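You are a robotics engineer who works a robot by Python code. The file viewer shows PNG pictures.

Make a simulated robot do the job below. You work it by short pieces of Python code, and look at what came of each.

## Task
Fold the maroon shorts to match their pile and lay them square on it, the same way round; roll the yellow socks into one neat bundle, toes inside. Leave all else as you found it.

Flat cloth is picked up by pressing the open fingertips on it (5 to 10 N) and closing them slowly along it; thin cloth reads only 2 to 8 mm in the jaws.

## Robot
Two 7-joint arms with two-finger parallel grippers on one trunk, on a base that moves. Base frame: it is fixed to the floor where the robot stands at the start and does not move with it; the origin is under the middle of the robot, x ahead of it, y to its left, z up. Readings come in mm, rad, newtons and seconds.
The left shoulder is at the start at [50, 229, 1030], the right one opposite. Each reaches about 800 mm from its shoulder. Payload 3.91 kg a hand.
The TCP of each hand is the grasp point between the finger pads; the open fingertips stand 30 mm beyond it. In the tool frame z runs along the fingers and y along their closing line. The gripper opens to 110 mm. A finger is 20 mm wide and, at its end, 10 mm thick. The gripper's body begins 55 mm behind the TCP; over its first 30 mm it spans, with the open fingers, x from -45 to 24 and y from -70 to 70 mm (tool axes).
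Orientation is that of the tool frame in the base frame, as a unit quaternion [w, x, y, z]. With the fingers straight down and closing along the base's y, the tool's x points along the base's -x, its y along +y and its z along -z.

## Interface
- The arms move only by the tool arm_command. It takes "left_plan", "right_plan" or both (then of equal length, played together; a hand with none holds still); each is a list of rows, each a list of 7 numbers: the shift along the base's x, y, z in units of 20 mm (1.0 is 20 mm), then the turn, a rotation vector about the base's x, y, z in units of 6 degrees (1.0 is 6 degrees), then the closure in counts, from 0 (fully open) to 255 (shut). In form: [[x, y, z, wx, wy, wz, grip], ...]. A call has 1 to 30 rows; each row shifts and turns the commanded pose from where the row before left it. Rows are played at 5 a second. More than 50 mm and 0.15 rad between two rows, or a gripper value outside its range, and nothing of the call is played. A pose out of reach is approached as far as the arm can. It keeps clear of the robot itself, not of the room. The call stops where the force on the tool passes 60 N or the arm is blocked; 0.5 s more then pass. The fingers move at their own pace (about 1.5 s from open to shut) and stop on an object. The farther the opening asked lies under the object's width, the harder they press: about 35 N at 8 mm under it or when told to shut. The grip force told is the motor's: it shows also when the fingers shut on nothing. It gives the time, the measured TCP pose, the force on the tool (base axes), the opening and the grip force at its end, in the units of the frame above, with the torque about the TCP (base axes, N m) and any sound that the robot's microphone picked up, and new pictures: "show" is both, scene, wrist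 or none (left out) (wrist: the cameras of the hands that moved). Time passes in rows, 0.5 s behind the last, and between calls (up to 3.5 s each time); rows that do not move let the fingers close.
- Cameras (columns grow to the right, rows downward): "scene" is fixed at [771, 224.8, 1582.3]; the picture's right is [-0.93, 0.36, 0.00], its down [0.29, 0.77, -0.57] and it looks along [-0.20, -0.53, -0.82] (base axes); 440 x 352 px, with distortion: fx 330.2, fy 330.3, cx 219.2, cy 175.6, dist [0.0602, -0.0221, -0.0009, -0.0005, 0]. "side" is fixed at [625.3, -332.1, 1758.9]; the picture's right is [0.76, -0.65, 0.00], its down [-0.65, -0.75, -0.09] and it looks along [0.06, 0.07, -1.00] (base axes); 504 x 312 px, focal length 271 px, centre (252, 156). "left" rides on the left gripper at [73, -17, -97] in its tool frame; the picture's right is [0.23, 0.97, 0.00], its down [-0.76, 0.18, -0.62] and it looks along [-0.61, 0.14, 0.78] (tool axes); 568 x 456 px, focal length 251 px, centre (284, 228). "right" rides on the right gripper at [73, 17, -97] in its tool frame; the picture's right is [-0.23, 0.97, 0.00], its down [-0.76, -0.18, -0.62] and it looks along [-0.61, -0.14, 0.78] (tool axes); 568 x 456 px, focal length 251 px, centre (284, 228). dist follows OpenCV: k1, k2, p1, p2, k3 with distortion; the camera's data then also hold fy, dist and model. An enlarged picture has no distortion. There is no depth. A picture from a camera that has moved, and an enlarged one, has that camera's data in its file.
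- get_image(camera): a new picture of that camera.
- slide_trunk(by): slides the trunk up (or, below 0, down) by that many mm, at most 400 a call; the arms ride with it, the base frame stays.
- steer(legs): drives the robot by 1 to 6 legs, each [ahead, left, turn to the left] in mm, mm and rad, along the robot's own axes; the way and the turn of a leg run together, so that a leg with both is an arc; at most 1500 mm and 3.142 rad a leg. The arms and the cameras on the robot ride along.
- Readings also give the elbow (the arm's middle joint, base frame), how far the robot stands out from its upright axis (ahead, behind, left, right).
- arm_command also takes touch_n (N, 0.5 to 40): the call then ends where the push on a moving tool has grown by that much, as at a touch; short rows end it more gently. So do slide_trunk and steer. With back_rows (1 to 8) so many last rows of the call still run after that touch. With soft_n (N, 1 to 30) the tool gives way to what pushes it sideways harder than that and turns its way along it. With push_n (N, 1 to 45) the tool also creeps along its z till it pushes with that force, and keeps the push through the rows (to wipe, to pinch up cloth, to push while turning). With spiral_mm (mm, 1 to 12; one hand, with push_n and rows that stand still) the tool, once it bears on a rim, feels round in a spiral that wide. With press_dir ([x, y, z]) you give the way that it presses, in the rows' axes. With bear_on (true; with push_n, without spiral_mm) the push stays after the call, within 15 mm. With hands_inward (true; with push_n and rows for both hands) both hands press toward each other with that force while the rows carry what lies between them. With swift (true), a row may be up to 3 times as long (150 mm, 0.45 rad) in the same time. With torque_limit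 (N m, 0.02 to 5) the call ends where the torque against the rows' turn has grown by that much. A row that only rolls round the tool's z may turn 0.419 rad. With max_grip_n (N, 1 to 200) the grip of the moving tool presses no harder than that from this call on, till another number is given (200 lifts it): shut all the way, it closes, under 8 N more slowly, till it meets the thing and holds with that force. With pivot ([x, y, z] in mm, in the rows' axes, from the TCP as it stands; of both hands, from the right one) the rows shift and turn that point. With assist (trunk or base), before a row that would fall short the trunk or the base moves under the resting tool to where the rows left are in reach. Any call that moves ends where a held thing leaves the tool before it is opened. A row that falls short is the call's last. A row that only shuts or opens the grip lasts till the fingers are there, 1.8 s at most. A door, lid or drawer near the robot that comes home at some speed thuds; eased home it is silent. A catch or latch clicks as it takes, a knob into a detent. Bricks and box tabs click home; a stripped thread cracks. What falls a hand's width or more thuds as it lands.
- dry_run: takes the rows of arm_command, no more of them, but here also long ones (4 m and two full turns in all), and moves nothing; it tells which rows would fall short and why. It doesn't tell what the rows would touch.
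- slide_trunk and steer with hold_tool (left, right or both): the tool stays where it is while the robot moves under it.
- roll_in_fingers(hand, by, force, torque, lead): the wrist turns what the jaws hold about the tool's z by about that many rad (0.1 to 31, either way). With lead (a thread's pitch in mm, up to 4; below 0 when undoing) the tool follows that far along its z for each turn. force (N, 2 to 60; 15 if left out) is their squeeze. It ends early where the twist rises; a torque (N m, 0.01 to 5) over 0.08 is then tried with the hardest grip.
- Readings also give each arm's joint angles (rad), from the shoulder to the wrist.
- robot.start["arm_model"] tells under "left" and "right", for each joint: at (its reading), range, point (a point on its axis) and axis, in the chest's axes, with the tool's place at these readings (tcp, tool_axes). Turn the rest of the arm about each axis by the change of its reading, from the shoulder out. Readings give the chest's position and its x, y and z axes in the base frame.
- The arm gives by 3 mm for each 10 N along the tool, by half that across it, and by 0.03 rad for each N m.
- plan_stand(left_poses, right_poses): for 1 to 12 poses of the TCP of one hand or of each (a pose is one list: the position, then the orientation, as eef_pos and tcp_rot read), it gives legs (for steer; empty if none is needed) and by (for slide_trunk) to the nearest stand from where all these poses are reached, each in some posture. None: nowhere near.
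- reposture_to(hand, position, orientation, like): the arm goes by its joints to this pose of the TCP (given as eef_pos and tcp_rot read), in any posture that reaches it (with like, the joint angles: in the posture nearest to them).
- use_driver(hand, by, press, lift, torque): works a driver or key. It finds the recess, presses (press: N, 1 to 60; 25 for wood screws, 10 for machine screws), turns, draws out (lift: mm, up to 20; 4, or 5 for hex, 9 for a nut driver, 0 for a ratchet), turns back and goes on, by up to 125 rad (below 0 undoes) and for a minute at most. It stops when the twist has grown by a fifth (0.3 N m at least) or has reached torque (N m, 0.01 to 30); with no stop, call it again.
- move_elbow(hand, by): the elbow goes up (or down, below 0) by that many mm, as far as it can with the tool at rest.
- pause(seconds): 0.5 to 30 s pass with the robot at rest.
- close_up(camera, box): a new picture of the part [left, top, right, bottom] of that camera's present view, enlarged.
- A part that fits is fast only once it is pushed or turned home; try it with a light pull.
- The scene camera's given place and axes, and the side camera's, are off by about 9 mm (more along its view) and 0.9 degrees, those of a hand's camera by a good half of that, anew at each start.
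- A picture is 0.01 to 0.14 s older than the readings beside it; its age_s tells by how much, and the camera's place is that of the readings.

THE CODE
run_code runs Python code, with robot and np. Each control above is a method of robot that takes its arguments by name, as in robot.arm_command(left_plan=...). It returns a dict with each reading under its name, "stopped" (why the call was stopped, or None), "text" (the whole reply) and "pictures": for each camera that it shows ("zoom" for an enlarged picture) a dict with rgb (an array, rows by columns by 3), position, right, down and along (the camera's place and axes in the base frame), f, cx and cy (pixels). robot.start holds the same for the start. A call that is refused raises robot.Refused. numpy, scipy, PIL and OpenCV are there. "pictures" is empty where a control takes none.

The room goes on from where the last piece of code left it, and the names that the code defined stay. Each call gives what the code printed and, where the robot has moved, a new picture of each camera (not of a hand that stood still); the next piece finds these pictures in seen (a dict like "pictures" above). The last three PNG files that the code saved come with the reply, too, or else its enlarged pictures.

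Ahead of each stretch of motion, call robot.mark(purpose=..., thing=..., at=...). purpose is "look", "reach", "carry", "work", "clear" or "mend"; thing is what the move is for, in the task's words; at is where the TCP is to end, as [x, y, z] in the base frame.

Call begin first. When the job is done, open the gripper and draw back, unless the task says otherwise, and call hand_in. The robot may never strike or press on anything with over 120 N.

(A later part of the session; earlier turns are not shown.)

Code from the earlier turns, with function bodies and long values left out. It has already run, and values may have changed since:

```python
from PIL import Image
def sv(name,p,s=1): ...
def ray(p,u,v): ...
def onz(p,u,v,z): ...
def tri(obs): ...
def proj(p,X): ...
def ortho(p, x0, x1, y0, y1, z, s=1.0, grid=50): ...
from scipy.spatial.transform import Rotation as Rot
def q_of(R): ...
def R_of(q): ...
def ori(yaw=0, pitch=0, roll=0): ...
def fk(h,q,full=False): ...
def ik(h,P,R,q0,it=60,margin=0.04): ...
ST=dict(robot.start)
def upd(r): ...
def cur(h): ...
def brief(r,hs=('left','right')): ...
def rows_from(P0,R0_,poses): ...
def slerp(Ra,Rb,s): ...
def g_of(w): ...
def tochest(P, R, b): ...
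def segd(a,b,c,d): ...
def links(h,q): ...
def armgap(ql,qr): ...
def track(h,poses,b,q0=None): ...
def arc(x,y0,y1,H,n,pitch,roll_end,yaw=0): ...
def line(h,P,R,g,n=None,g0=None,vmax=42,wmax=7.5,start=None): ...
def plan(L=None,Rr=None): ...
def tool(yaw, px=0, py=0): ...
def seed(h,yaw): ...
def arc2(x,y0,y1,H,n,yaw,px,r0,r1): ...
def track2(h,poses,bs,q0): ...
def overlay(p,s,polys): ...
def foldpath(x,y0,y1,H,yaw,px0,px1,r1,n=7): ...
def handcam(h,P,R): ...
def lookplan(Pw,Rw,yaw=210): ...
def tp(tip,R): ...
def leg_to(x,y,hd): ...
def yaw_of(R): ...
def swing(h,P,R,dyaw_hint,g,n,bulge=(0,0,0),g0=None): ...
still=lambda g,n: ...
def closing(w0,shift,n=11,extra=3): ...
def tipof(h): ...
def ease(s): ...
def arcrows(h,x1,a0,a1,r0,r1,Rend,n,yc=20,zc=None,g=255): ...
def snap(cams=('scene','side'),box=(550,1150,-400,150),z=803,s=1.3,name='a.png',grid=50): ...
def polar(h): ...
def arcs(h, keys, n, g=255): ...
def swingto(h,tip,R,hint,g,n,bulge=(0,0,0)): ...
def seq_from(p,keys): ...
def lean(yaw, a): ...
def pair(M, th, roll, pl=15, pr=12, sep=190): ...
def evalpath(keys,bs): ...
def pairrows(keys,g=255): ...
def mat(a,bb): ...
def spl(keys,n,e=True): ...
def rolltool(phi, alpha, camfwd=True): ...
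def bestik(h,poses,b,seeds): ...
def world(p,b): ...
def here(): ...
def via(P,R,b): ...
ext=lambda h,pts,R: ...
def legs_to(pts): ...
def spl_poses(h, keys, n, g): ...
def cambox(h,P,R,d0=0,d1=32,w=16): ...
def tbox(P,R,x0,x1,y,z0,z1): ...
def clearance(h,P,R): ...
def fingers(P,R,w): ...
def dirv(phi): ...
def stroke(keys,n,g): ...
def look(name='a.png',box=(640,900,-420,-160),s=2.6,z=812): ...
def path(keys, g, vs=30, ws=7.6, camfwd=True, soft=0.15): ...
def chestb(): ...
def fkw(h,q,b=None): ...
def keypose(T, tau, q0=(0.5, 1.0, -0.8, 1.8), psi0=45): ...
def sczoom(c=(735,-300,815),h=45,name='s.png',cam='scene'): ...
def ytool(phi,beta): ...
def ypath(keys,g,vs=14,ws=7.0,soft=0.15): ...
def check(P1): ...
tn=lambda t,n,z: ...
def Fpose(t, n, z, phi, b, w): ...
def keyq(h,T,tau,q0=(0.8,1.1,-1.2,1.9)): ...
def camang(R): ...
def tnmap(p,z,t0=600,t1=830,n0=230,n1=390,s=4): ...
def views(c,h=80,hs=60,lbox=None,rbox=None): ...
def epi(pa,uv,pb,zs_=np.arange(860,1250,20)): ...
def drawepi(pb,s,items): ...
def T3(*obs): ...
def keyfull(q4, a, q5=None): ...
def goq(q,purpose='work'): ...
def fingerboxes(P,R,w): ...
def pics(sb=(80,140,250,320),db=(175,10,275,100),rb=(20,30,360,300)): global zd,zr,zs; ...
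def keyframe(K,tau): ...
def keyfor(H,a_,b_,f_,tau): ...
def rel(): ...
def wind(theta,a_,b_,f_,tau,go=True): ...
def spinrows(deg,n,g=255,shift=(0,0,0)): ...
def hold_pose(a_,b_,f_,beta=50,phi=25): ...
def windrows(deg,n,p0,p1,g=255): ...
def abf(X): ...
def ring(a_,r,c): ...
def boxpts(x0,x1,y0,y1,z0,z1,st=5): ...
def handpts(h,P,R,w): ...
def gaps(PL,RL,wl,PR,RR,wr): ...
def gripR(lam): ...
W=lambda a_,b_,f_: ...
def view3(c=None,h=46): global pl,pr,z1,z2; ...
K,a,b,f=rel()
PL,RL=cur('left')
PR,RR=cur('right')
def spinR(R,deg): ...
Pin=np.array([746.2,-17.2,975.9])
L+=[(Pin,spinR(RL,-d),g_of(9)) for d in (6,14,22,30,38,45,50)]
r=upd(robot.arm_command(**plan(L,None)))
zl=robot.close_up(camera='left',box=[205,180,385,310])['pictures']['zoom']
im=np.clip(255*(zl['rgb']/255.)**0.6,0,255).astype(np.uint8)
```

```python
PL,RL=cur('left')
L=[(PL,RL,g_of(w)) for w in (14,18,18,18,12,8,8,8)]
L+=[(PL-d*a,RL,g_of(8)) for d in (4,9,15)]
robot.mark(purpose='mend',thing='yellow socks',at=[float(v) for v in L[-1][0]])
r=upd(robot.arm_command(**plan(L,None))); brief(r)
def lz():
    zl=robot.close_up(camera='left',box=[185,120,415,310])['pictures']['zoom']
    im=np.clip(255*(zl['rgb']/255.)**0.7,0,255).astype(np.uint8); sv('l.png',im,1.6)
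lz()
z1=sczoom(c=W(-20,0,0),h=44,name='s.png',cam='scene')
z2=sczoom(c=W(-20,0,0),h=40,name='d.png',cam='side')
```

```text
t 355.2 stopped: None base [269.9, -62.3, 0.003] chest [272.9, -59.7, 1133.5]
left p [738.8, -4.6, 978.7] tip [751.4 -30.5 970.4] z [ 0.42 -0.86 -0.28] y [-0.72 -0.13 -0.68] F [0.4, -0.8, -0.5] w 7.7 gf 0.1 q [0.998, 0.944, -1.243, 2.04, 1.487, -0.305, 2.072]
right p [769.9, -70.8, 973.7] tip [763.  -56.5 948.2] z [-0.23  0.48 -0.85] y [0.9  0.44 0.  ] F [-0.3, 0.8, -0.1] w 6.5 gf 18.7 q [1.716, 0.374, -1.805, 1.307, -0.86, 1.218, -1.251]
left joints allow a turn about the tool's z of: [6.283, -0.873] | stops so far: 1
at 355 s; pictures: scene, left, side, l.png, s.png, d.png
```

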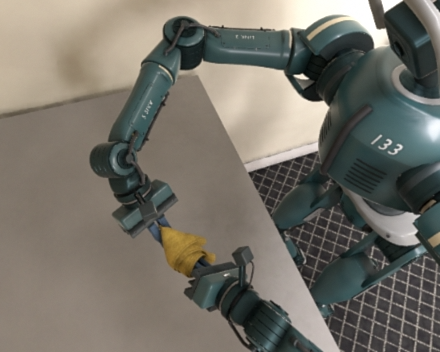

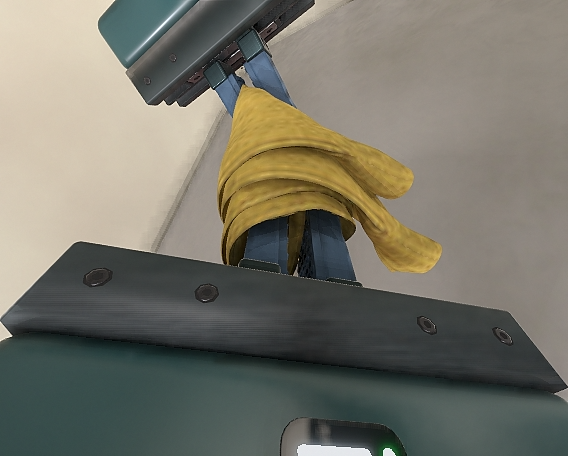

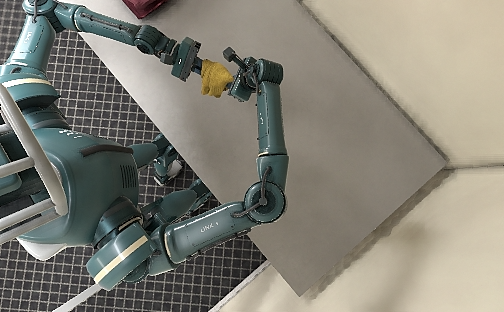

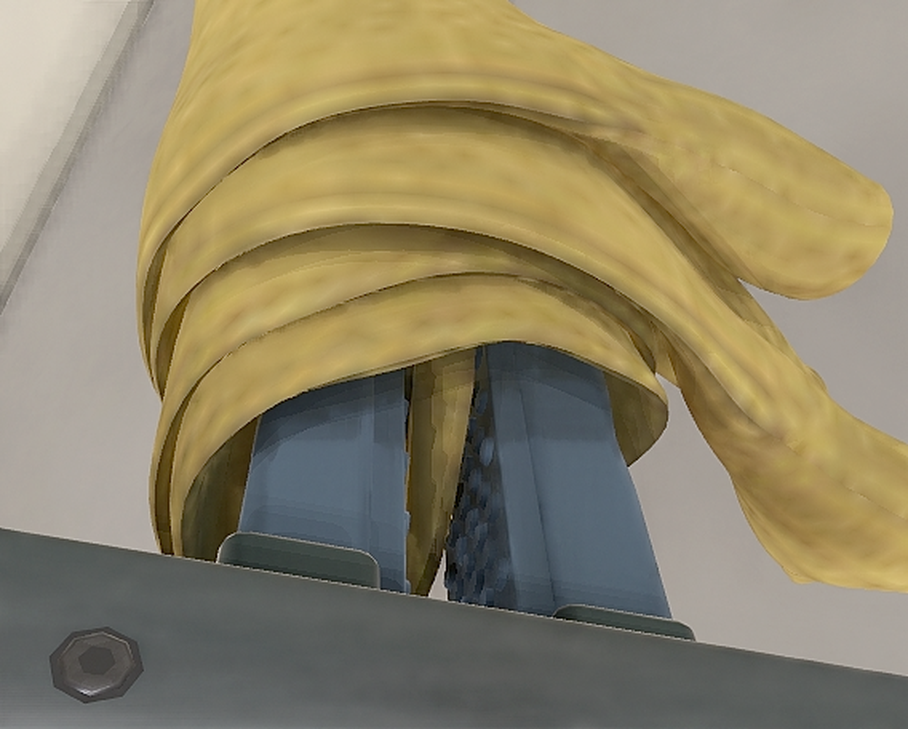

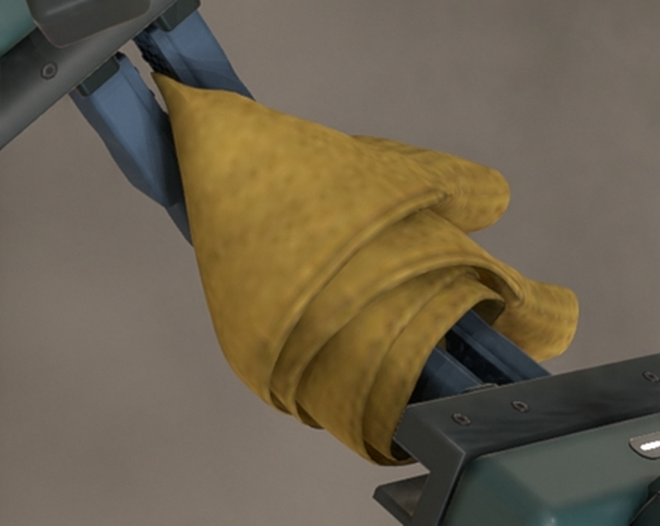

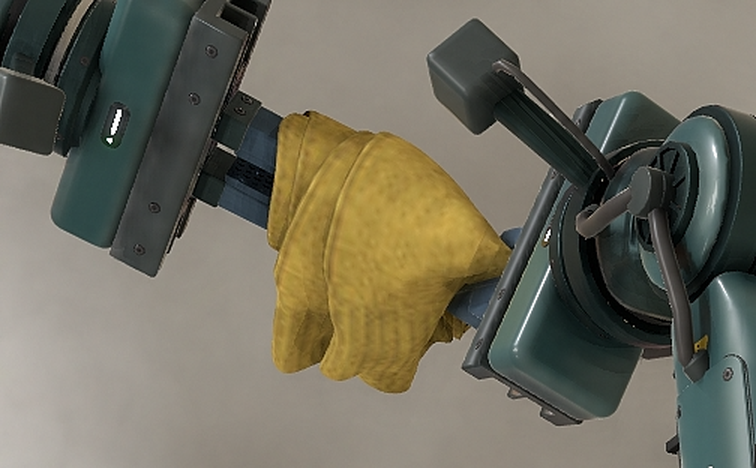

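```python
PL,RL=cur('left')
L=[(PL,RL,g_of(13)),(PL-1*a,spinR(RL,-6),g_of(13)),(PL-3*a,spinR(RL,-13),g_of(13)),(PL-5*a,spinR(RL,-6),g_of(13)),(PL-7*a,spinR(RL,2),g_of(13)),(PL-9*a,spinR(RL,10),g_of(13)),(PL-11*a,spinR(RL,5),g_of(13)),(PL-12*a,spinR(RL,0),g_of(13))]
robot.mark(purpose='clear',thing='yellow socks',at=[float(v) for v in L[-1][0]])
r=upd(robot.arm_command(**plan(L,None))); brief(r)
lz()
z1=sczoom(c=W(-20,0,0),h=44,name='s.png',cam='scene')
z2=sczoom(c=W(-20,0,0),h=40,name='d.png',cam='side')
```

```text
t 357.6 stopped: None base [270.0, -62.3, 0.003] chest [273.0, -59.8, 1134.2]
left p [735.9, 7.6, 982.2] tip [748.4 -18.4 974. ] z [ 0.42 -0.87 -0.27] y [-0.72 -0.13 -0.68] F [0.2, -1.1, -0.2] w 12.9 gf 0.0 q [0.997, 0.986, -1.236, 2.056, 1.592, -0.302, 1.977]
right p [770.1, -71.1, 973.6] tip [763.2 -56.8 948.1] z [-0.23  0.48 -0.85] y [0.9  0.44 0.  ] F [0.4, -0.2, -0.3] w 6.9 gf 19.0 q [1.714, 0.374, -1.805, 1.306, -0.86, 1.218, -1.251]
left joints allow a turn about the tool's z of: [5.061, -2.094] | stops so far: 1
at 358 s; pictures: scene, left, side, l.png, s.png, d.png
```

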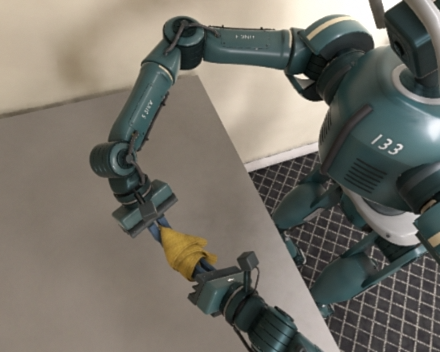

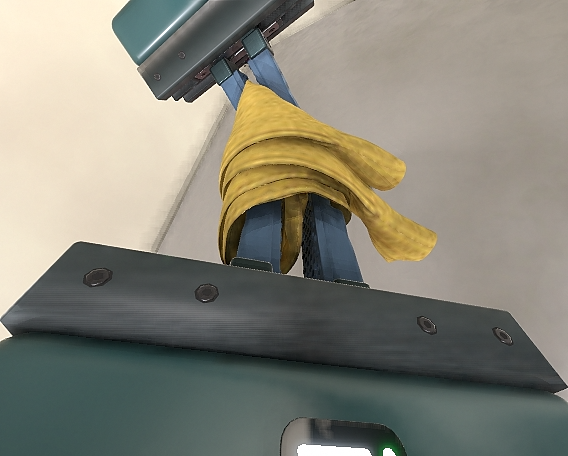

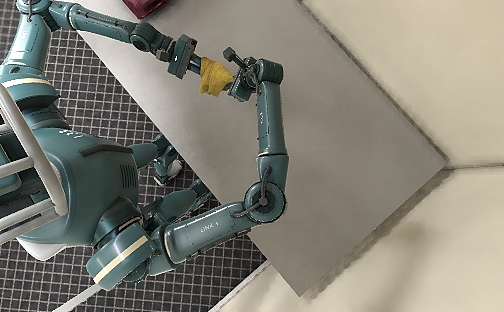

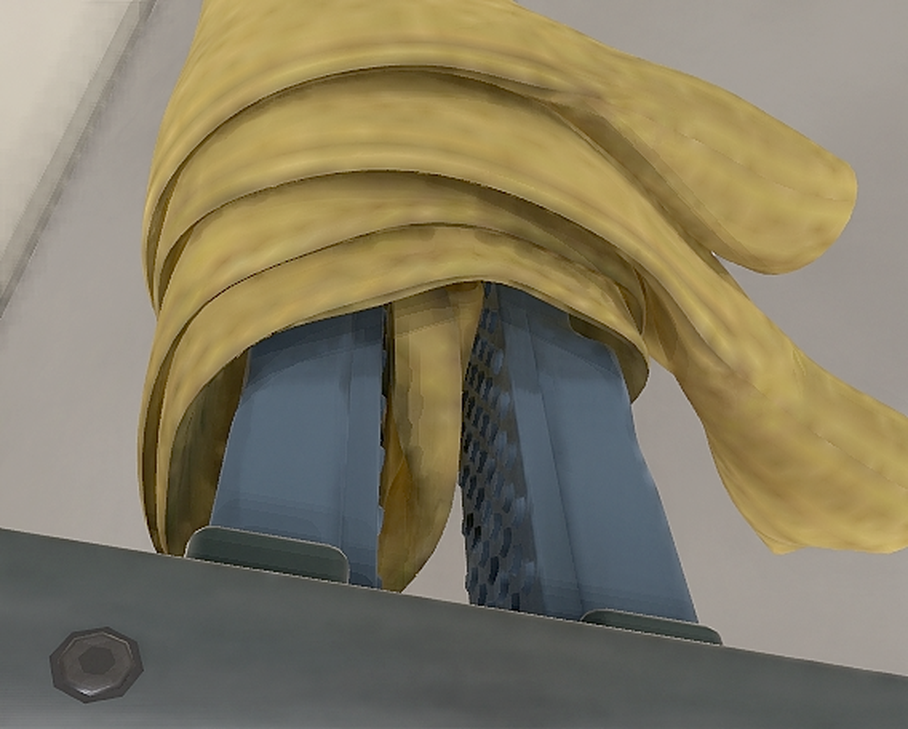

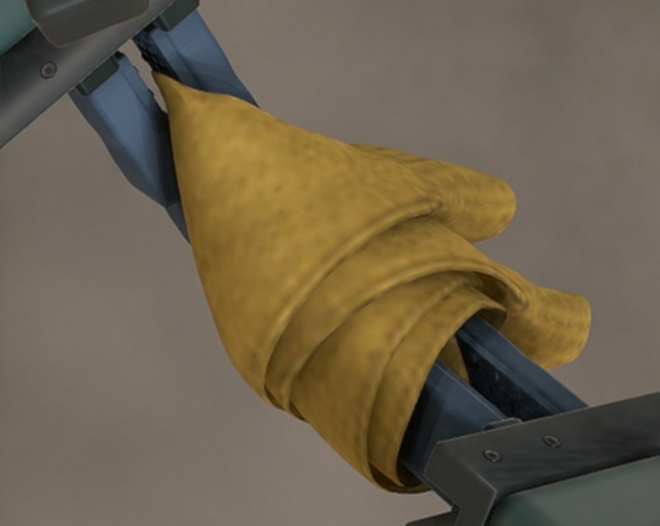

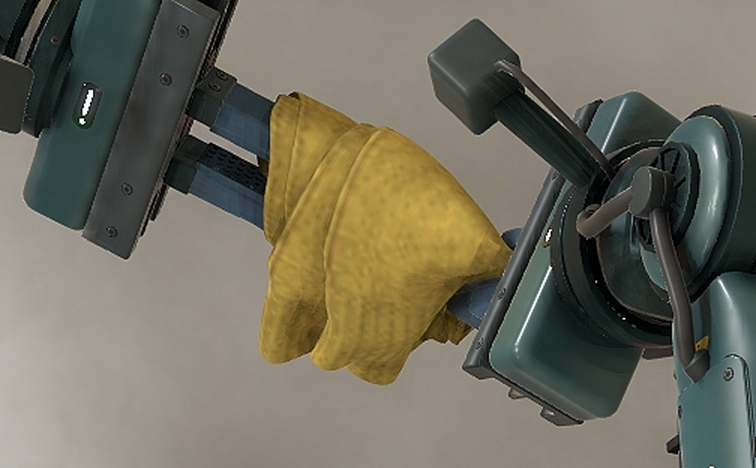

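```python
PL,RL=cur('left')
angs=[-8,-16,-8,0,8,0,-8,-16,-8,0,8,0]
L=[(PL-16*(i+1)/len(angs)*a,spinR(RL,d),g_of(13)) for i,d in enumerate(angs)]
robot.mark(purpose='clear',thing='yellow socks',at=[float(v) for v in L[-1][0]])
r=upd(robot.arm_command(**plan(L,None))); brief(r)
lz()
z1=sczoom(c=W(-20,0,0),h=44,name='s.png',cam='scene')
z2=sczoom(c=W(-20,0,0),h=40,name='d.png',cam='side')
```

```text
t 360.7 stopped: None base [270.0, -62.3, 0.003] chest [271.7, -59.9, 1133.4]
left p [726.9, 22.1, 986.9] tip [739.4  -3.9 978.7] z [ 0.42 -0.87 -0.27] y [-0.72 -0.13 -0.68] F [0.8, 0.5, -0.1] w 13.0 gf 0.1 q [0.99, 1.042, -1.215, 2.091, 1.672, -0.311, 1.916]
right p [770.3, -71.3, 973.5] tip [763.2 -57.1 948.1] z [-0.24  0.47 -0.85] y [ 0.9   0.44 -0.  ] F [-0.3, 0.5, 0.1] w 6.9 gf 18.7 q [1.717, 0.374, -1.803, 1.306, -0.859, 1.222, -1.251]
left joints allow a turn about the tool's z of: [4.887, -2.094] | stops so far: 1
at 361 s; pictures: scene, left, side, l.png, s.png, d.png
```

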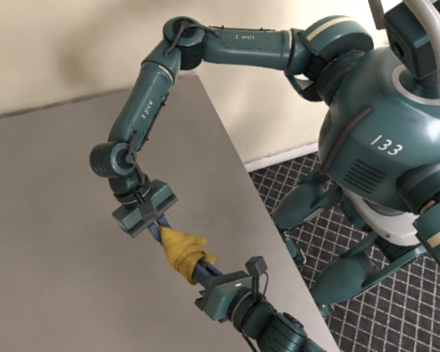

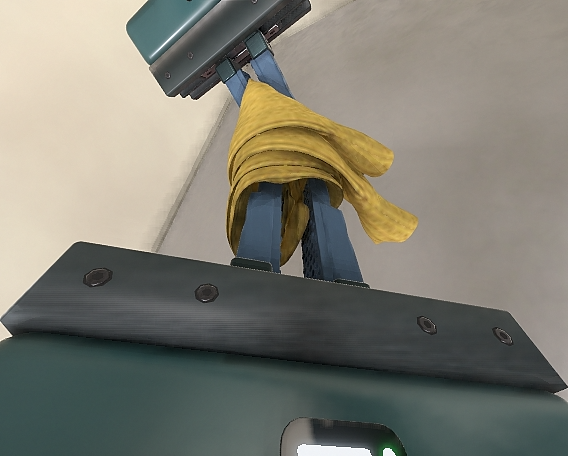

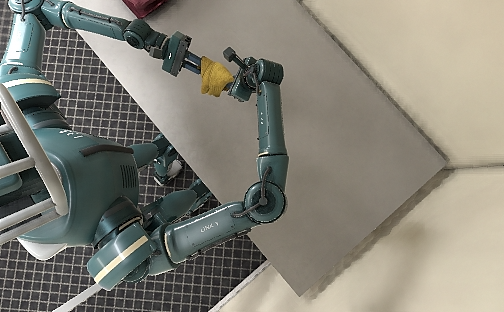

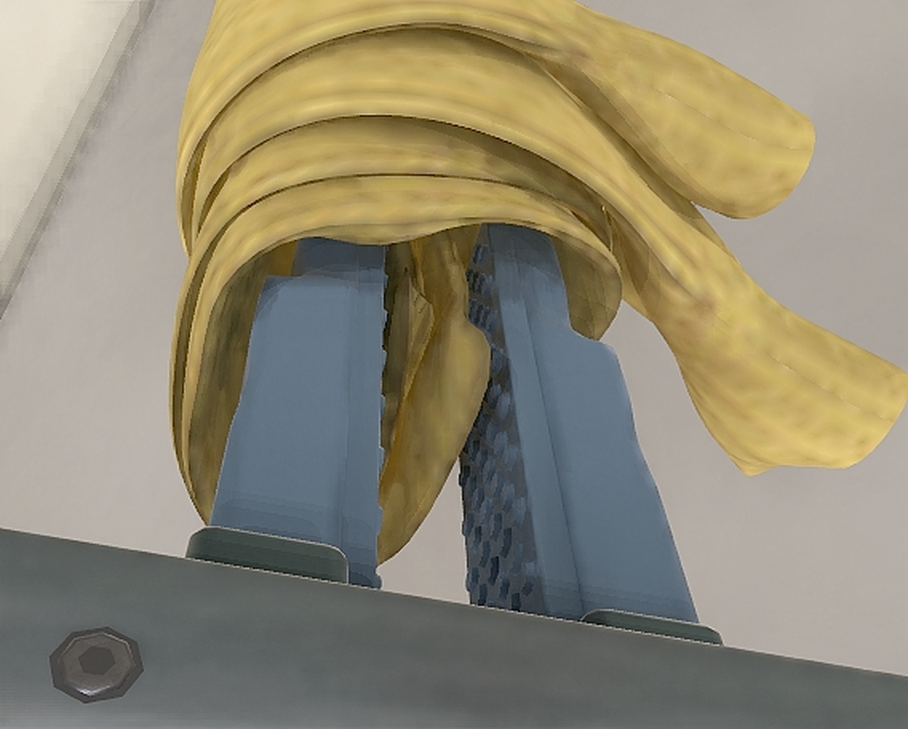

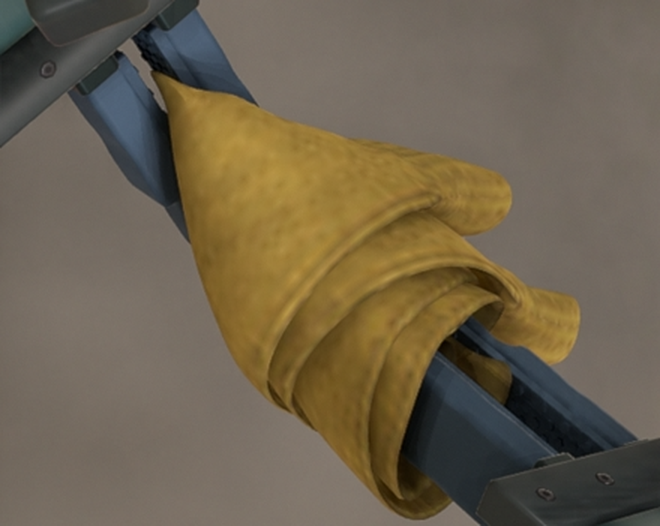

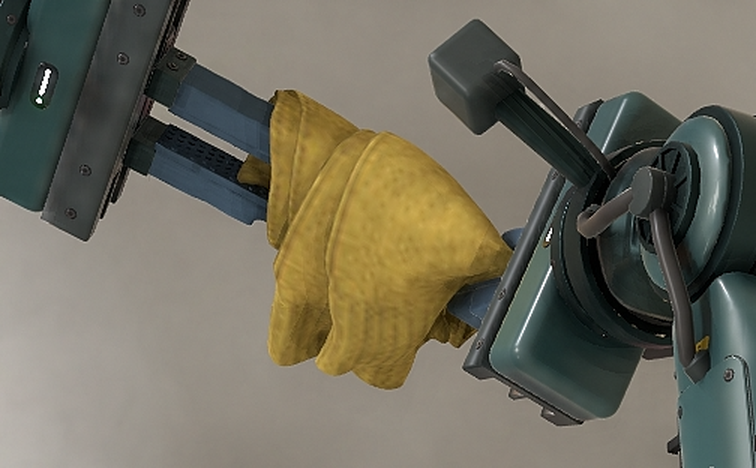

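```python
PL,RL=cur('left'); PR,RR=cur('right')
print(abf(tipof('left')), abf(tipof('right')))
L=[(PL,RL,g_of(6)),(PL,RL,255),(PL,RL,255)]
n=9
L+=[(PL+30*(i/n)*a,spinR(RL,45*i/n),255) for i in range(1,n+1)]
print([gaps(p[0],p[1],4,PR,RR,7)[:2] for p in L]); print(robot.dry_run(**plan(L,None))['text'])
robot.mark(purpose='mend',thing='yellow socks',at=[float(v) for v in L[-1][0]])
r=upd(robot.arm_command(**plan(L,None),max_grip_n=16)); brief(r)
lz()
z1=sczoom(c=W(-20,0,0),h=44,name='s.png',cam='scene')
z2=sczoom(c=W(-20,0,0),h=40,name='d.png',cam='side')
```

```text
[-45.  -1.  -0.] [ 19. -15.  -2.]
[(55, 87), (55, 87), (55, 87), (51, 85), (48, 82), (45, 81), (41, 79), (38, 77), (35, 76), (31, 75), (28, 74), (25, 73)]
every row is in reach
t 364.4 stopped: None base [270.0, -62.3, 0.003] chest [271.6, -60.1, 1136.1]
left p [740.0, -5.0, 980.0] tip [752.4 -31.  971.7] z [ 0.41 -0.87 -0.28] y [-0.9  -0.43 -0.  ] F [-1.4, 0.8, 0.3] w 3.9 gf 18.1 q [1.04, 0.948, -1.286, 2.035, 1.506, -0.288, 2.852]
right p [771.2, -71.0, 974.6] tip [764.2 -56.8 949.1] z [-0.23  0.47 -0.85] y [ 0.9   0.44 -0.  ] F [1.2, -2.0, -0.5] w 6.9 gf 19.3 q [1.716, 0.374, -1.805, 1.306, -0.86, 1.22, -1.251]
left joints allow a turn about the tool's z of: [6.283, -0.175] | stops so far: 1
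at 365 s; pictures: scene, left, side, l.png, s.png, d.png
```

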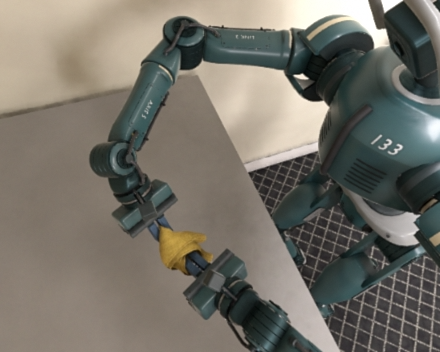

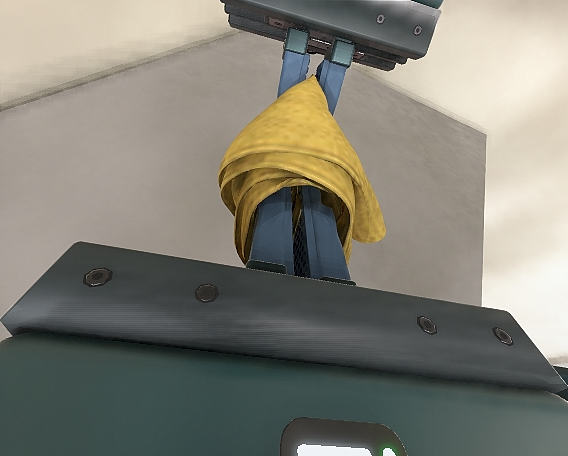

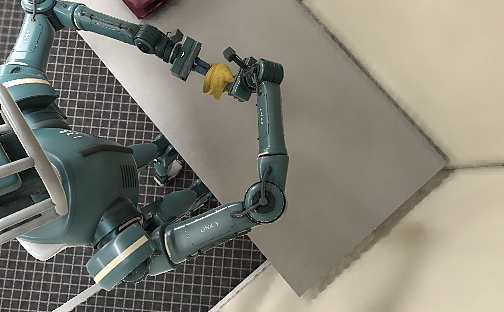

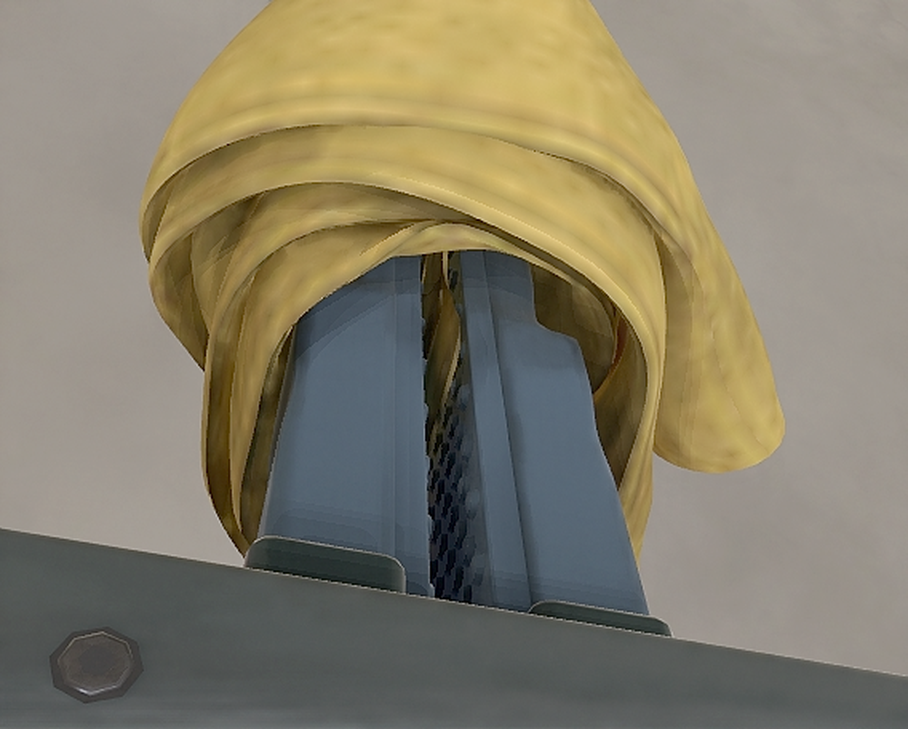

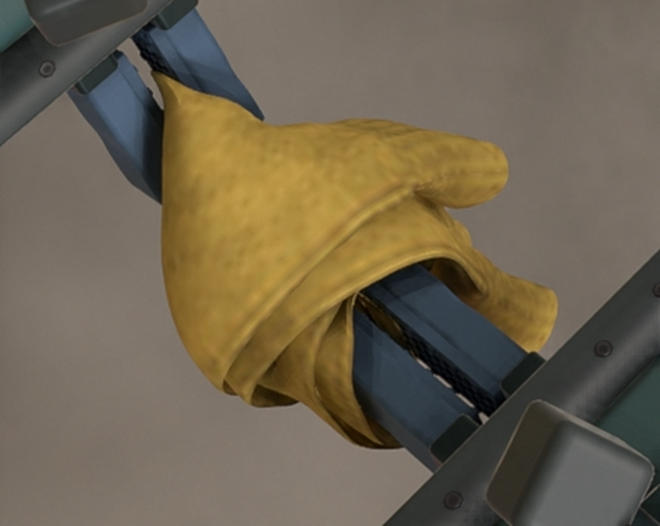

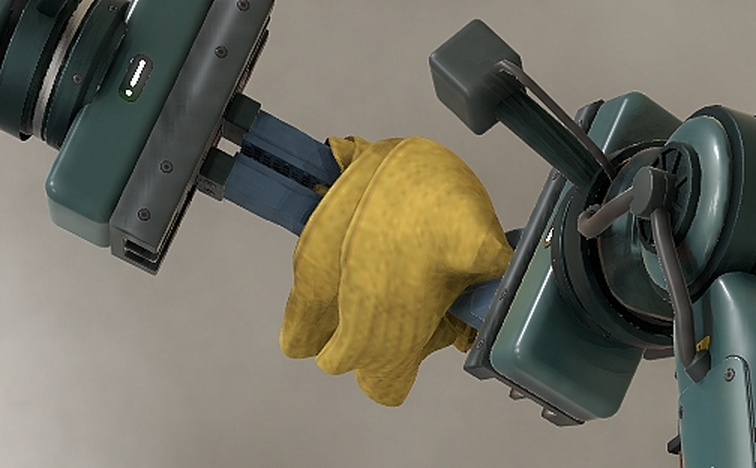

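```python
PR,RR=cur('right'); t0=tipof('right')
seq=[(t0,20),(t0,35),(t0,50),(t0,62),(t0,66)]
P1=[tp(t,RR)+(g_of(w),) for t,w in seq]
robot.mark(purpose='mend',thing='yellow socks',at=[float(v) for v in P1[-1][0]])
r=upd(robot.arm_command(**plan(None,P1))); brief(r)
view3()
```

```text
t 367.3 stopped: None base [270.0, -62.3, 0.003] chest [271.6, -60.2, 1136.1]
left p [740.0, -4.9, 980.0] tip [752.4 -30.9 971.8] z [ 0.41 -0.87 -0.27] y [-0.9  -0.43 -0.  ] F [0.2, -0.2, -0.1] w 3.9 gf 17.8 q [1.04, 0.948, -1.286, 2.035, 1.51, -0.288, 2.848]
right p [770.9, -71.3, 974.6] tip [763.9 -56.8 949.2] z [-0.23  0.48 -0.85] y [0.9  0.44 0.  ] F [0.6, -0.7, -1.1] w 65.5 gf 0.1 q [1.712, 0.379, -1.803, 1.311, -0.86, 1.215, -1.255]
right joints allow a turn about the tool's z of: [4.712, -1.92] | stops so far: 1
at 368 s; pictures: scene, right, side, s.png, d.png, h.png
```

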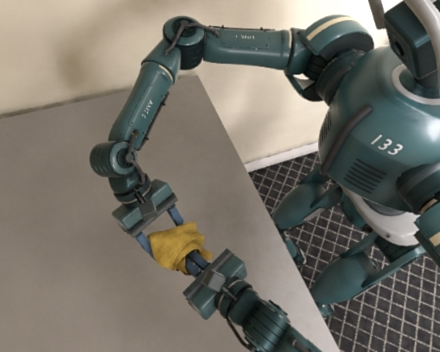

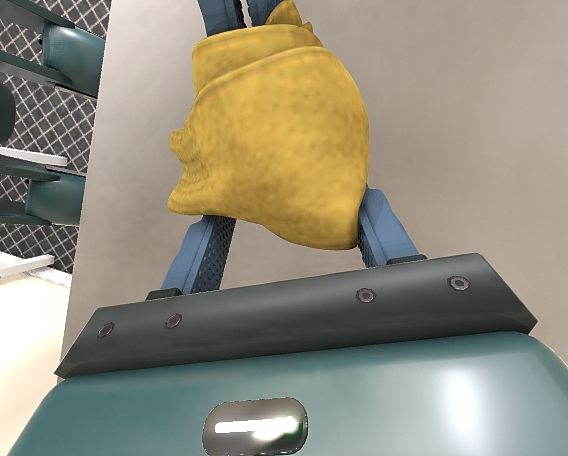

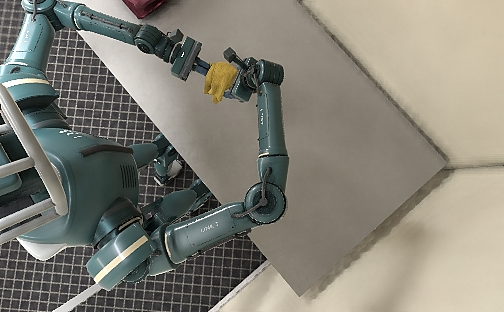

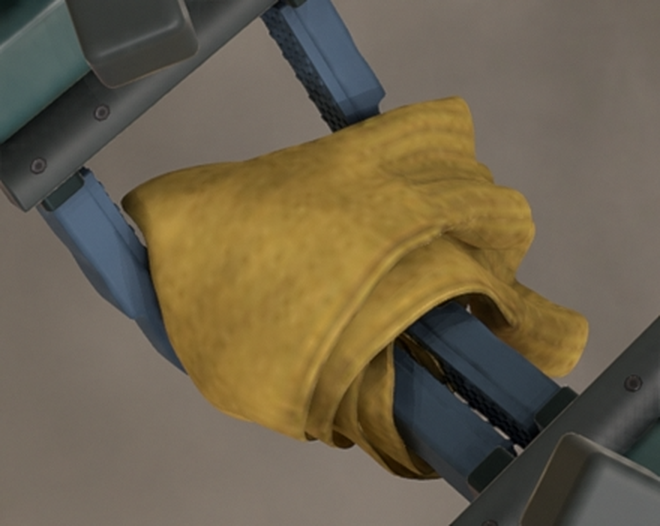

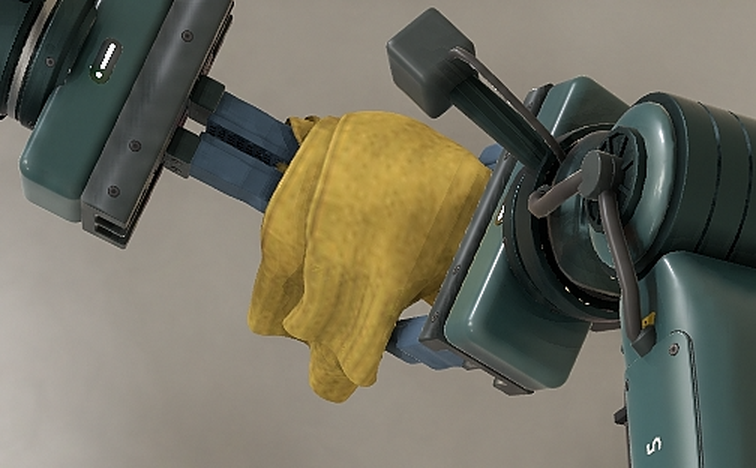

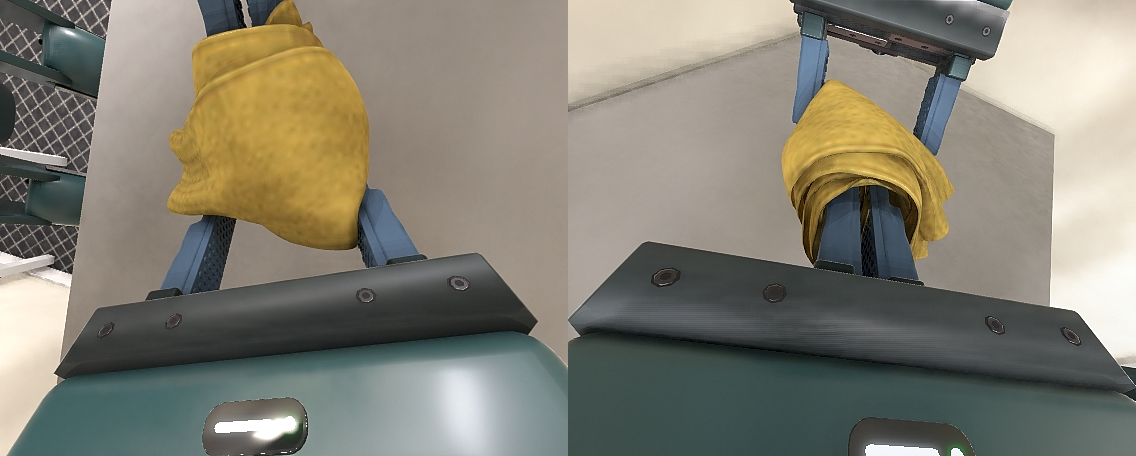

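```python
zr=robot.close_up(camera='right',box=[130,0,430,300])['pictures']['zoom']; sv('h.png',zr,2.0)
zl=robot.close_up(camera='left',box=[190,40,420,290])['pictures']['zoom']; sv('l.png',zl,2.0)
z1=sczoom(c=W(-10,0,-10),h=38,name='s.png',cam='scene')
print(zr['rgb'].shape,zl['rgb'].shape,z1['rgb'].shape,z2['rgb'].shape)
```

```text
(456, 568, 3) (456, 568, 3) (351, 440, 3) (312, 504, 3)
at 368 s; pictures: h.png, l.png, s.png
```

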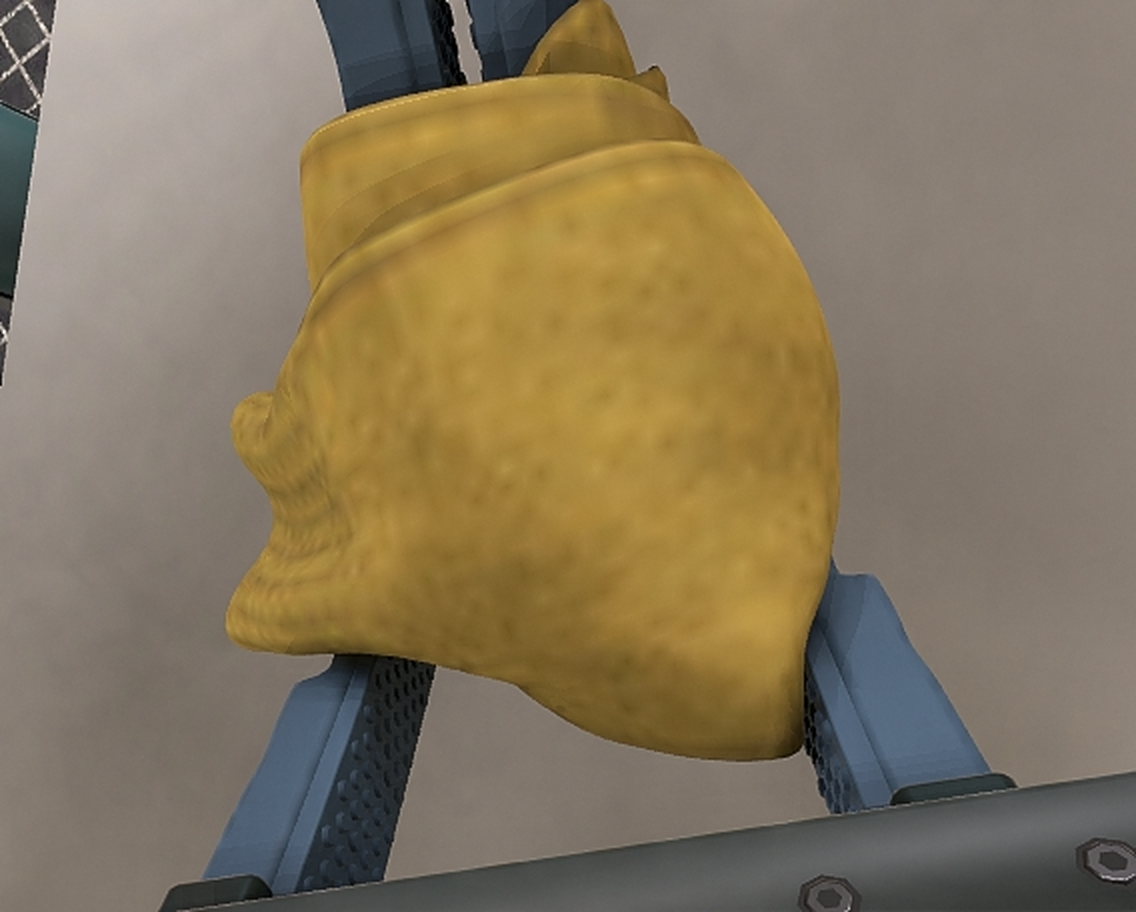

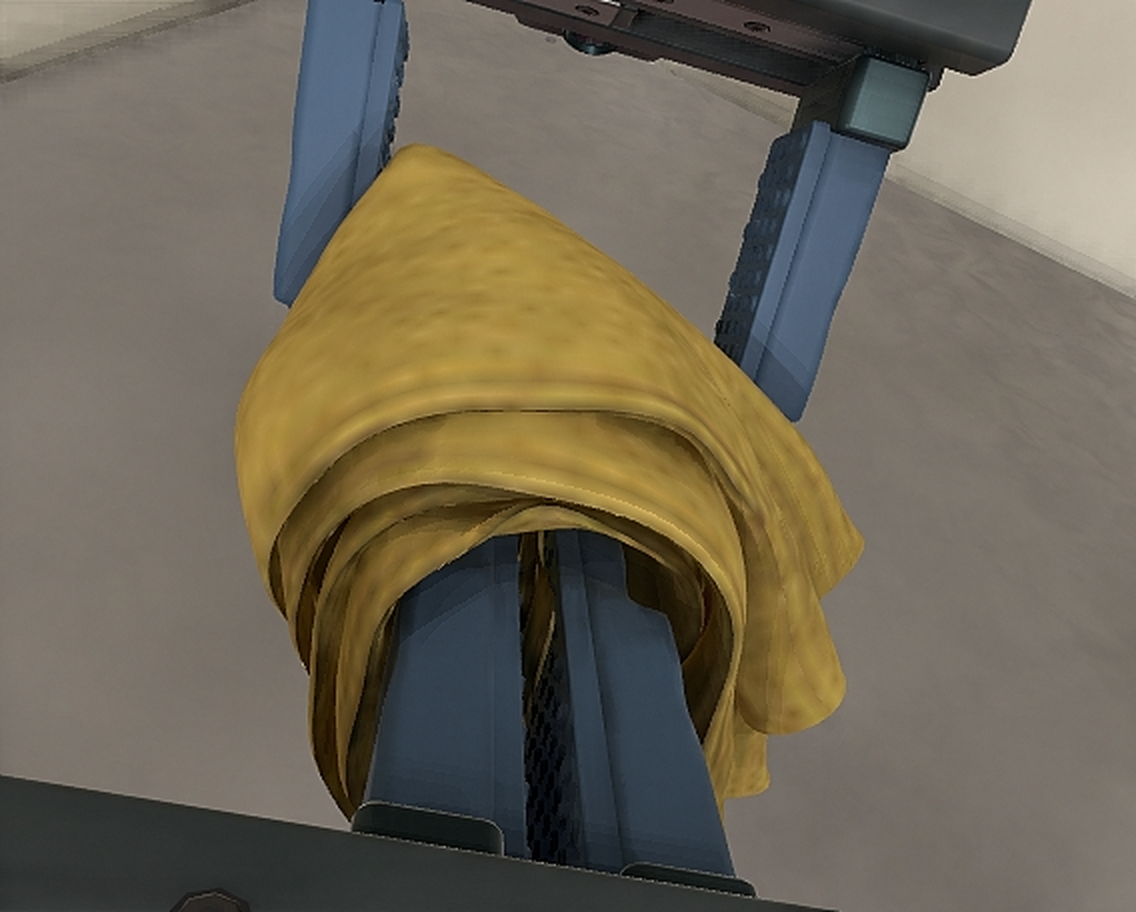

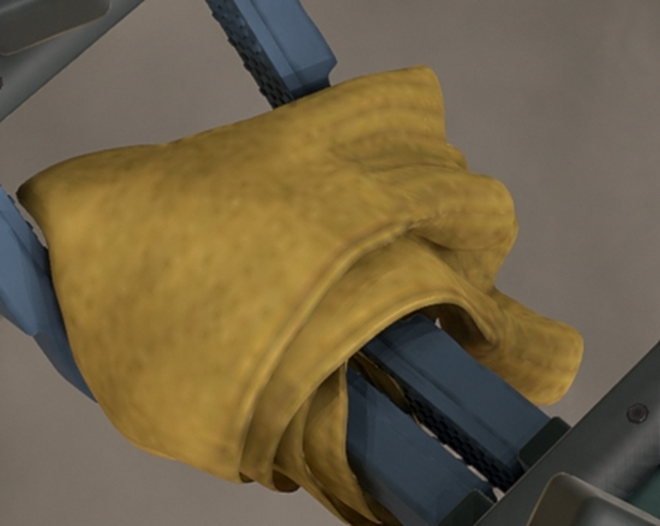

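```python
for nm,obs in dict(cuff_far=[(zr,2,230,630),(zl,2,862,545),(z1,1.5,432,68)],cuff_near=[(zr,2,240,415),(zl,2,840,700),(z1,1.5,510,192)],
   far_top=[(zr,2,790,755),(zl,2,415,147),(z1,1.5,18,190)],low_near=[(zl,2,765,780),(z1,1.5,580,345)]).items():
    X,e=T3(*obs); print(nm,X,abf(X),e)
print('key tips',abf(tipof('left')),'right tips',abf(tipof('right')))
z2=sczoom(c=W(-10,0,-10),h=30,name='d.png',cam='side')
```

```text
cuff_far [706. -79. 970.] [  8.   5. -63.] [3.4, 6.1, 2.8]
cuff_near [699. -43. 968.] [-25.  -7. -54.] [3.5, 6.1, 2.7]
far_top [ 801.  -68. 1004.] [29. 46. 27.] [1.5, 3.6, 4.8]
low_near [ 706.   13. 1011.] [-83.  21. -23.] [2.2, 2.2]
key tips [-14.   0.  -0.] right tips [ 19. -14.  -1.]
at 368 s; pictures: d.png
```

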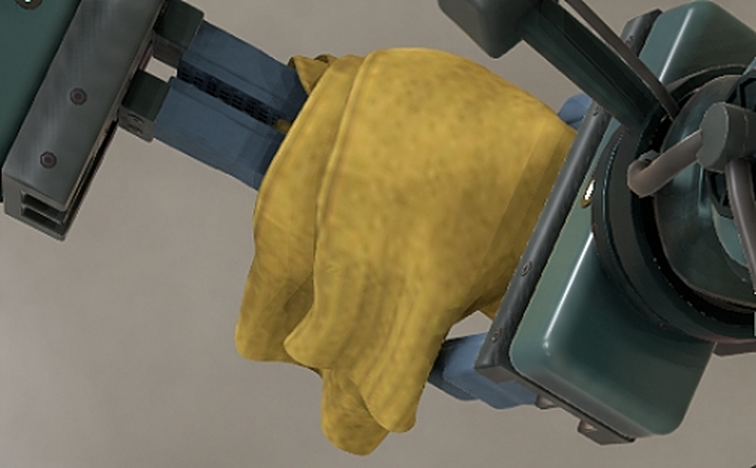

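```python
def keyR(psi,tau,spin):
    ps,ta=np.radians(psi),np.radians(tau)
    z=np.array([np.cos(ps)*np.cos(ta),np.sin(ps)*np.cos(ta),-np.sin(ta)]); x=np.array([0,0,1.])-z*z[2]; x/=np.linalg.norm(x)
    return spinR(np.c_[x,np.cross(z,x),z],spin)
PL,RL=cur('left')
print('present spin',[ (s,round(np.degrees(np.linalg.norm(Rot.from_matrix(keyR(-64.5,16,s)@RL.T).as_rotvec())),1)) for s in (-10,-5,0,5,10)])
for tau in (16,22,28,34):
    print(tau,[(s,round(clearance('left',*tp((745,-30,826),keyR(-64,tau,s))))) for s in (10,0,-20,-40,-60,-90)])
for tau in (22,28,34):
    tg=[tp(np.array(tipof('left'))*(1-s)+s*np.array((735,-40,826)),keyR(-64.5,16+(tau-16)*s,0))+(255,) for s in (0.25,0.5,0.75,1)]
    print(tau,robot.dry_run(**plan(tg,None))['text'])
    qs,es=track2('left',[p[:2] for p in tg],[chestb()]*len(tg),np.array(ST['left_joint angles'])); print(np.round(qs[-1],2),es.max().round(2),fkw('left',qs[-1])[2].round())
PR,RR=cur('right'); t0=tipof('right')
seq=[(t0+2*a,80),(t0+5*a,94),(t0+7*a+8*b,100),(t0+10*a+25*b,100),(t0+12*a+48*b,100),(t0+12*a+66*b-4*f,100),(t0+10*a+76*b-6*f,100)]
P1=[tp(t,RR)+(g_of(w),) for t,w in seq]
robot.mark(purpose='mend',thing='yellow socks',at=[float(v) for v in P1[-1][0]])
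r=upd(robot.arm_command(**plan(None,P1))); brief(r)
view3(W(-10,0,0))
```

```text
present spin [(-10, np.float64(9.8)), (-5, np.float64(4.8)), (0, np.float64(0.3)), (5, np.float64(5.2)), (10, np.float64(10.2))]
16 [(10, -5), (0, 6), (-20, -14), (-40, -27), (-60, -30), (-90, -18)]
22 [(10, 5), (0, 16), (-20, -4), (-40, -16), (-60, -19), (-90, -7)]
28 [(10, 16), (0, 26), (-20, 7), (-40, -4), (-60, -7), (-90, 4)]
34 [(10, 27), (0, 36), (-20, 19), (-40, 8), (-60, 5), (-90, 15)]
22 every row is in reach
[ 0.86  0.84 -1.44  1.85  1.45 -0.15  2.67] 0.11 [490. 386. 993.]
28 every row is in reach
[ 0.88  0.83 -1.4   1.88  1.19 -0.31  2.95] 0.07 [495. 384. 995.]
34 every row is in reach
[ 0.77  0.77 -1.2   1.9   1.13 -0.56  2.96] 0.12 [488. 373. 972.]
t 369.5 stopped: None base [269.9, -62.3, 0.003] chest [271.5, -60.1, 1136.1]
left p [739.9, -5.0, 980.0] tip [752.3 -31.  971.8] z [ 0.41 -0.87 -0.27] y [-0.9  -0.43 -0.  ] F [-0.7, -0.4, -0.8] w 3.9 gf 17.9 q [1.04, 0.948, -1.286, 2.035, 1.51, -0.288, 2.848]
right p [779.1, -101.1, 1043.9] tip [ 772.1  -86.6 1018.5] z [-0.23  0.48 -0.85] y [0.9  0.44 0.  ] F [0.8, 1.0, -0.3] w 100.0 gf 0.0 q [1.81, 0.429, -1.738, 1.274, -0.815, 1.372, -1.251]
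right joints allow a turn about the tool's z of: [4.712, -1.92] | stops so far: 1
at 370 s; pictures: scene, right, side, s.png, d.png, h.png
```

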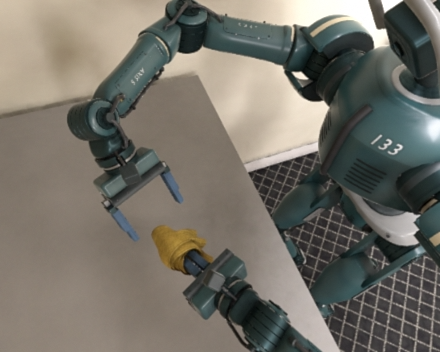

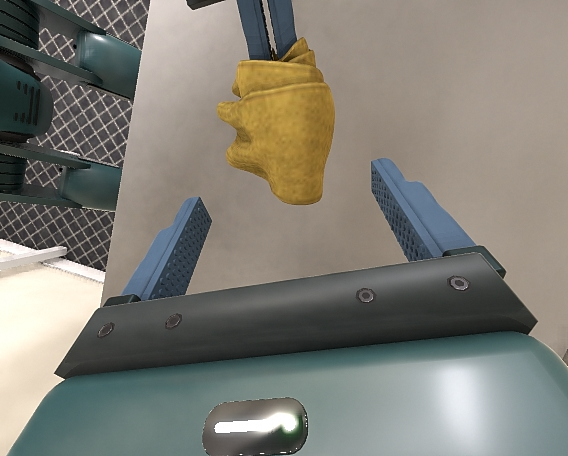

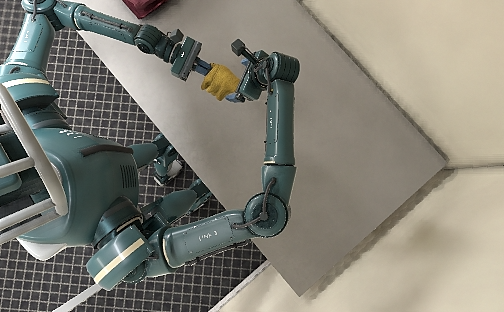

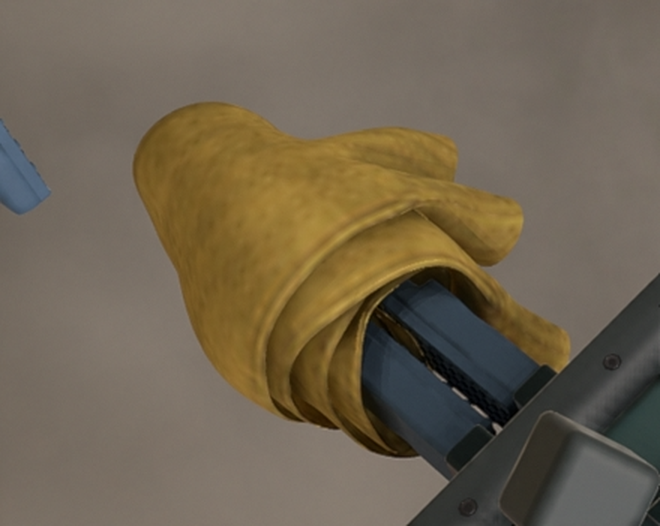

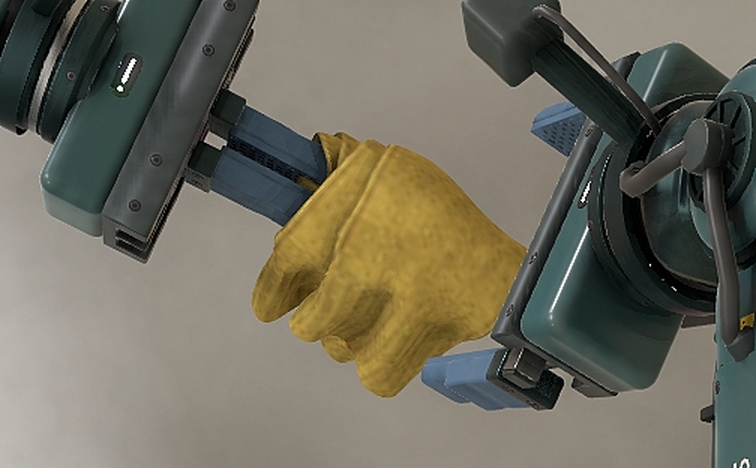

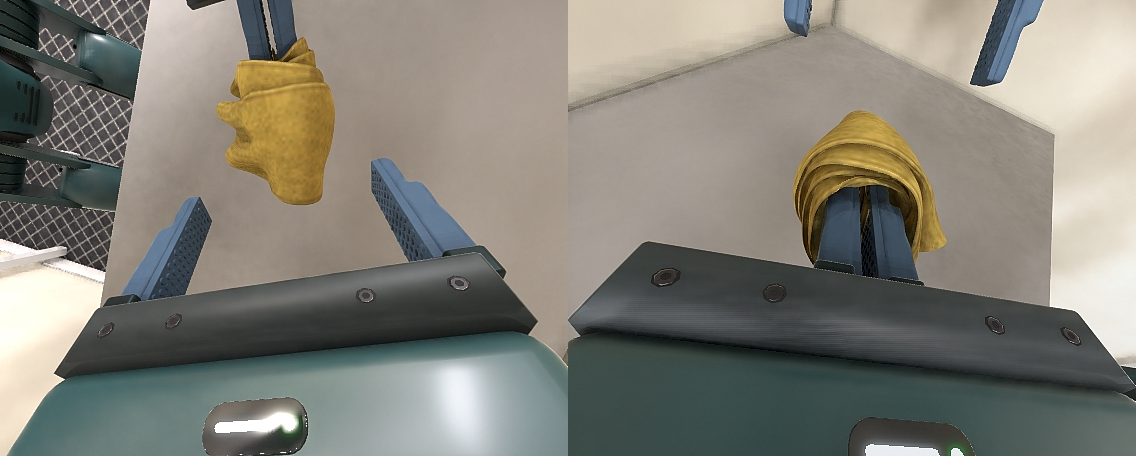

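```python
K,a,b,f=rel()
zr=robot.close_up(camera='right',box=[180,20,390,220])['pictures']['zoom']; sv('h.png',zr,1.7)
zl=robot.close_up(camera='left',box=[200,90,400,290])['pictures']['zoom']; sv('l.png',zl,1.7)
z1=sczoom(c=W(5,0,-10),h=36,name='s0.png',cam='scene')
z2=sczoom(c=W(5,0,-10),h=30,name='d0.png',cam='side')
A=np.array(Image.open('s0.png')); B=np.array(Image.open('d0.png')); H=max(A.shape[0],B.shape[0])
pad=lambda X:np.pad(X,((0,H-X.shape[0]),(0,0),(0,0)))
sv('s.png',np.hstack([pad(A),pad(B)])); print(A.shape,B.shape)
```

```text
holder a,b,f 44 61 -6 cam 0 psi -64 tau 16
(526, 660, 3) (468, 756, 3)
at 371 s; pictures: s0.png, d0.png, s.png
```

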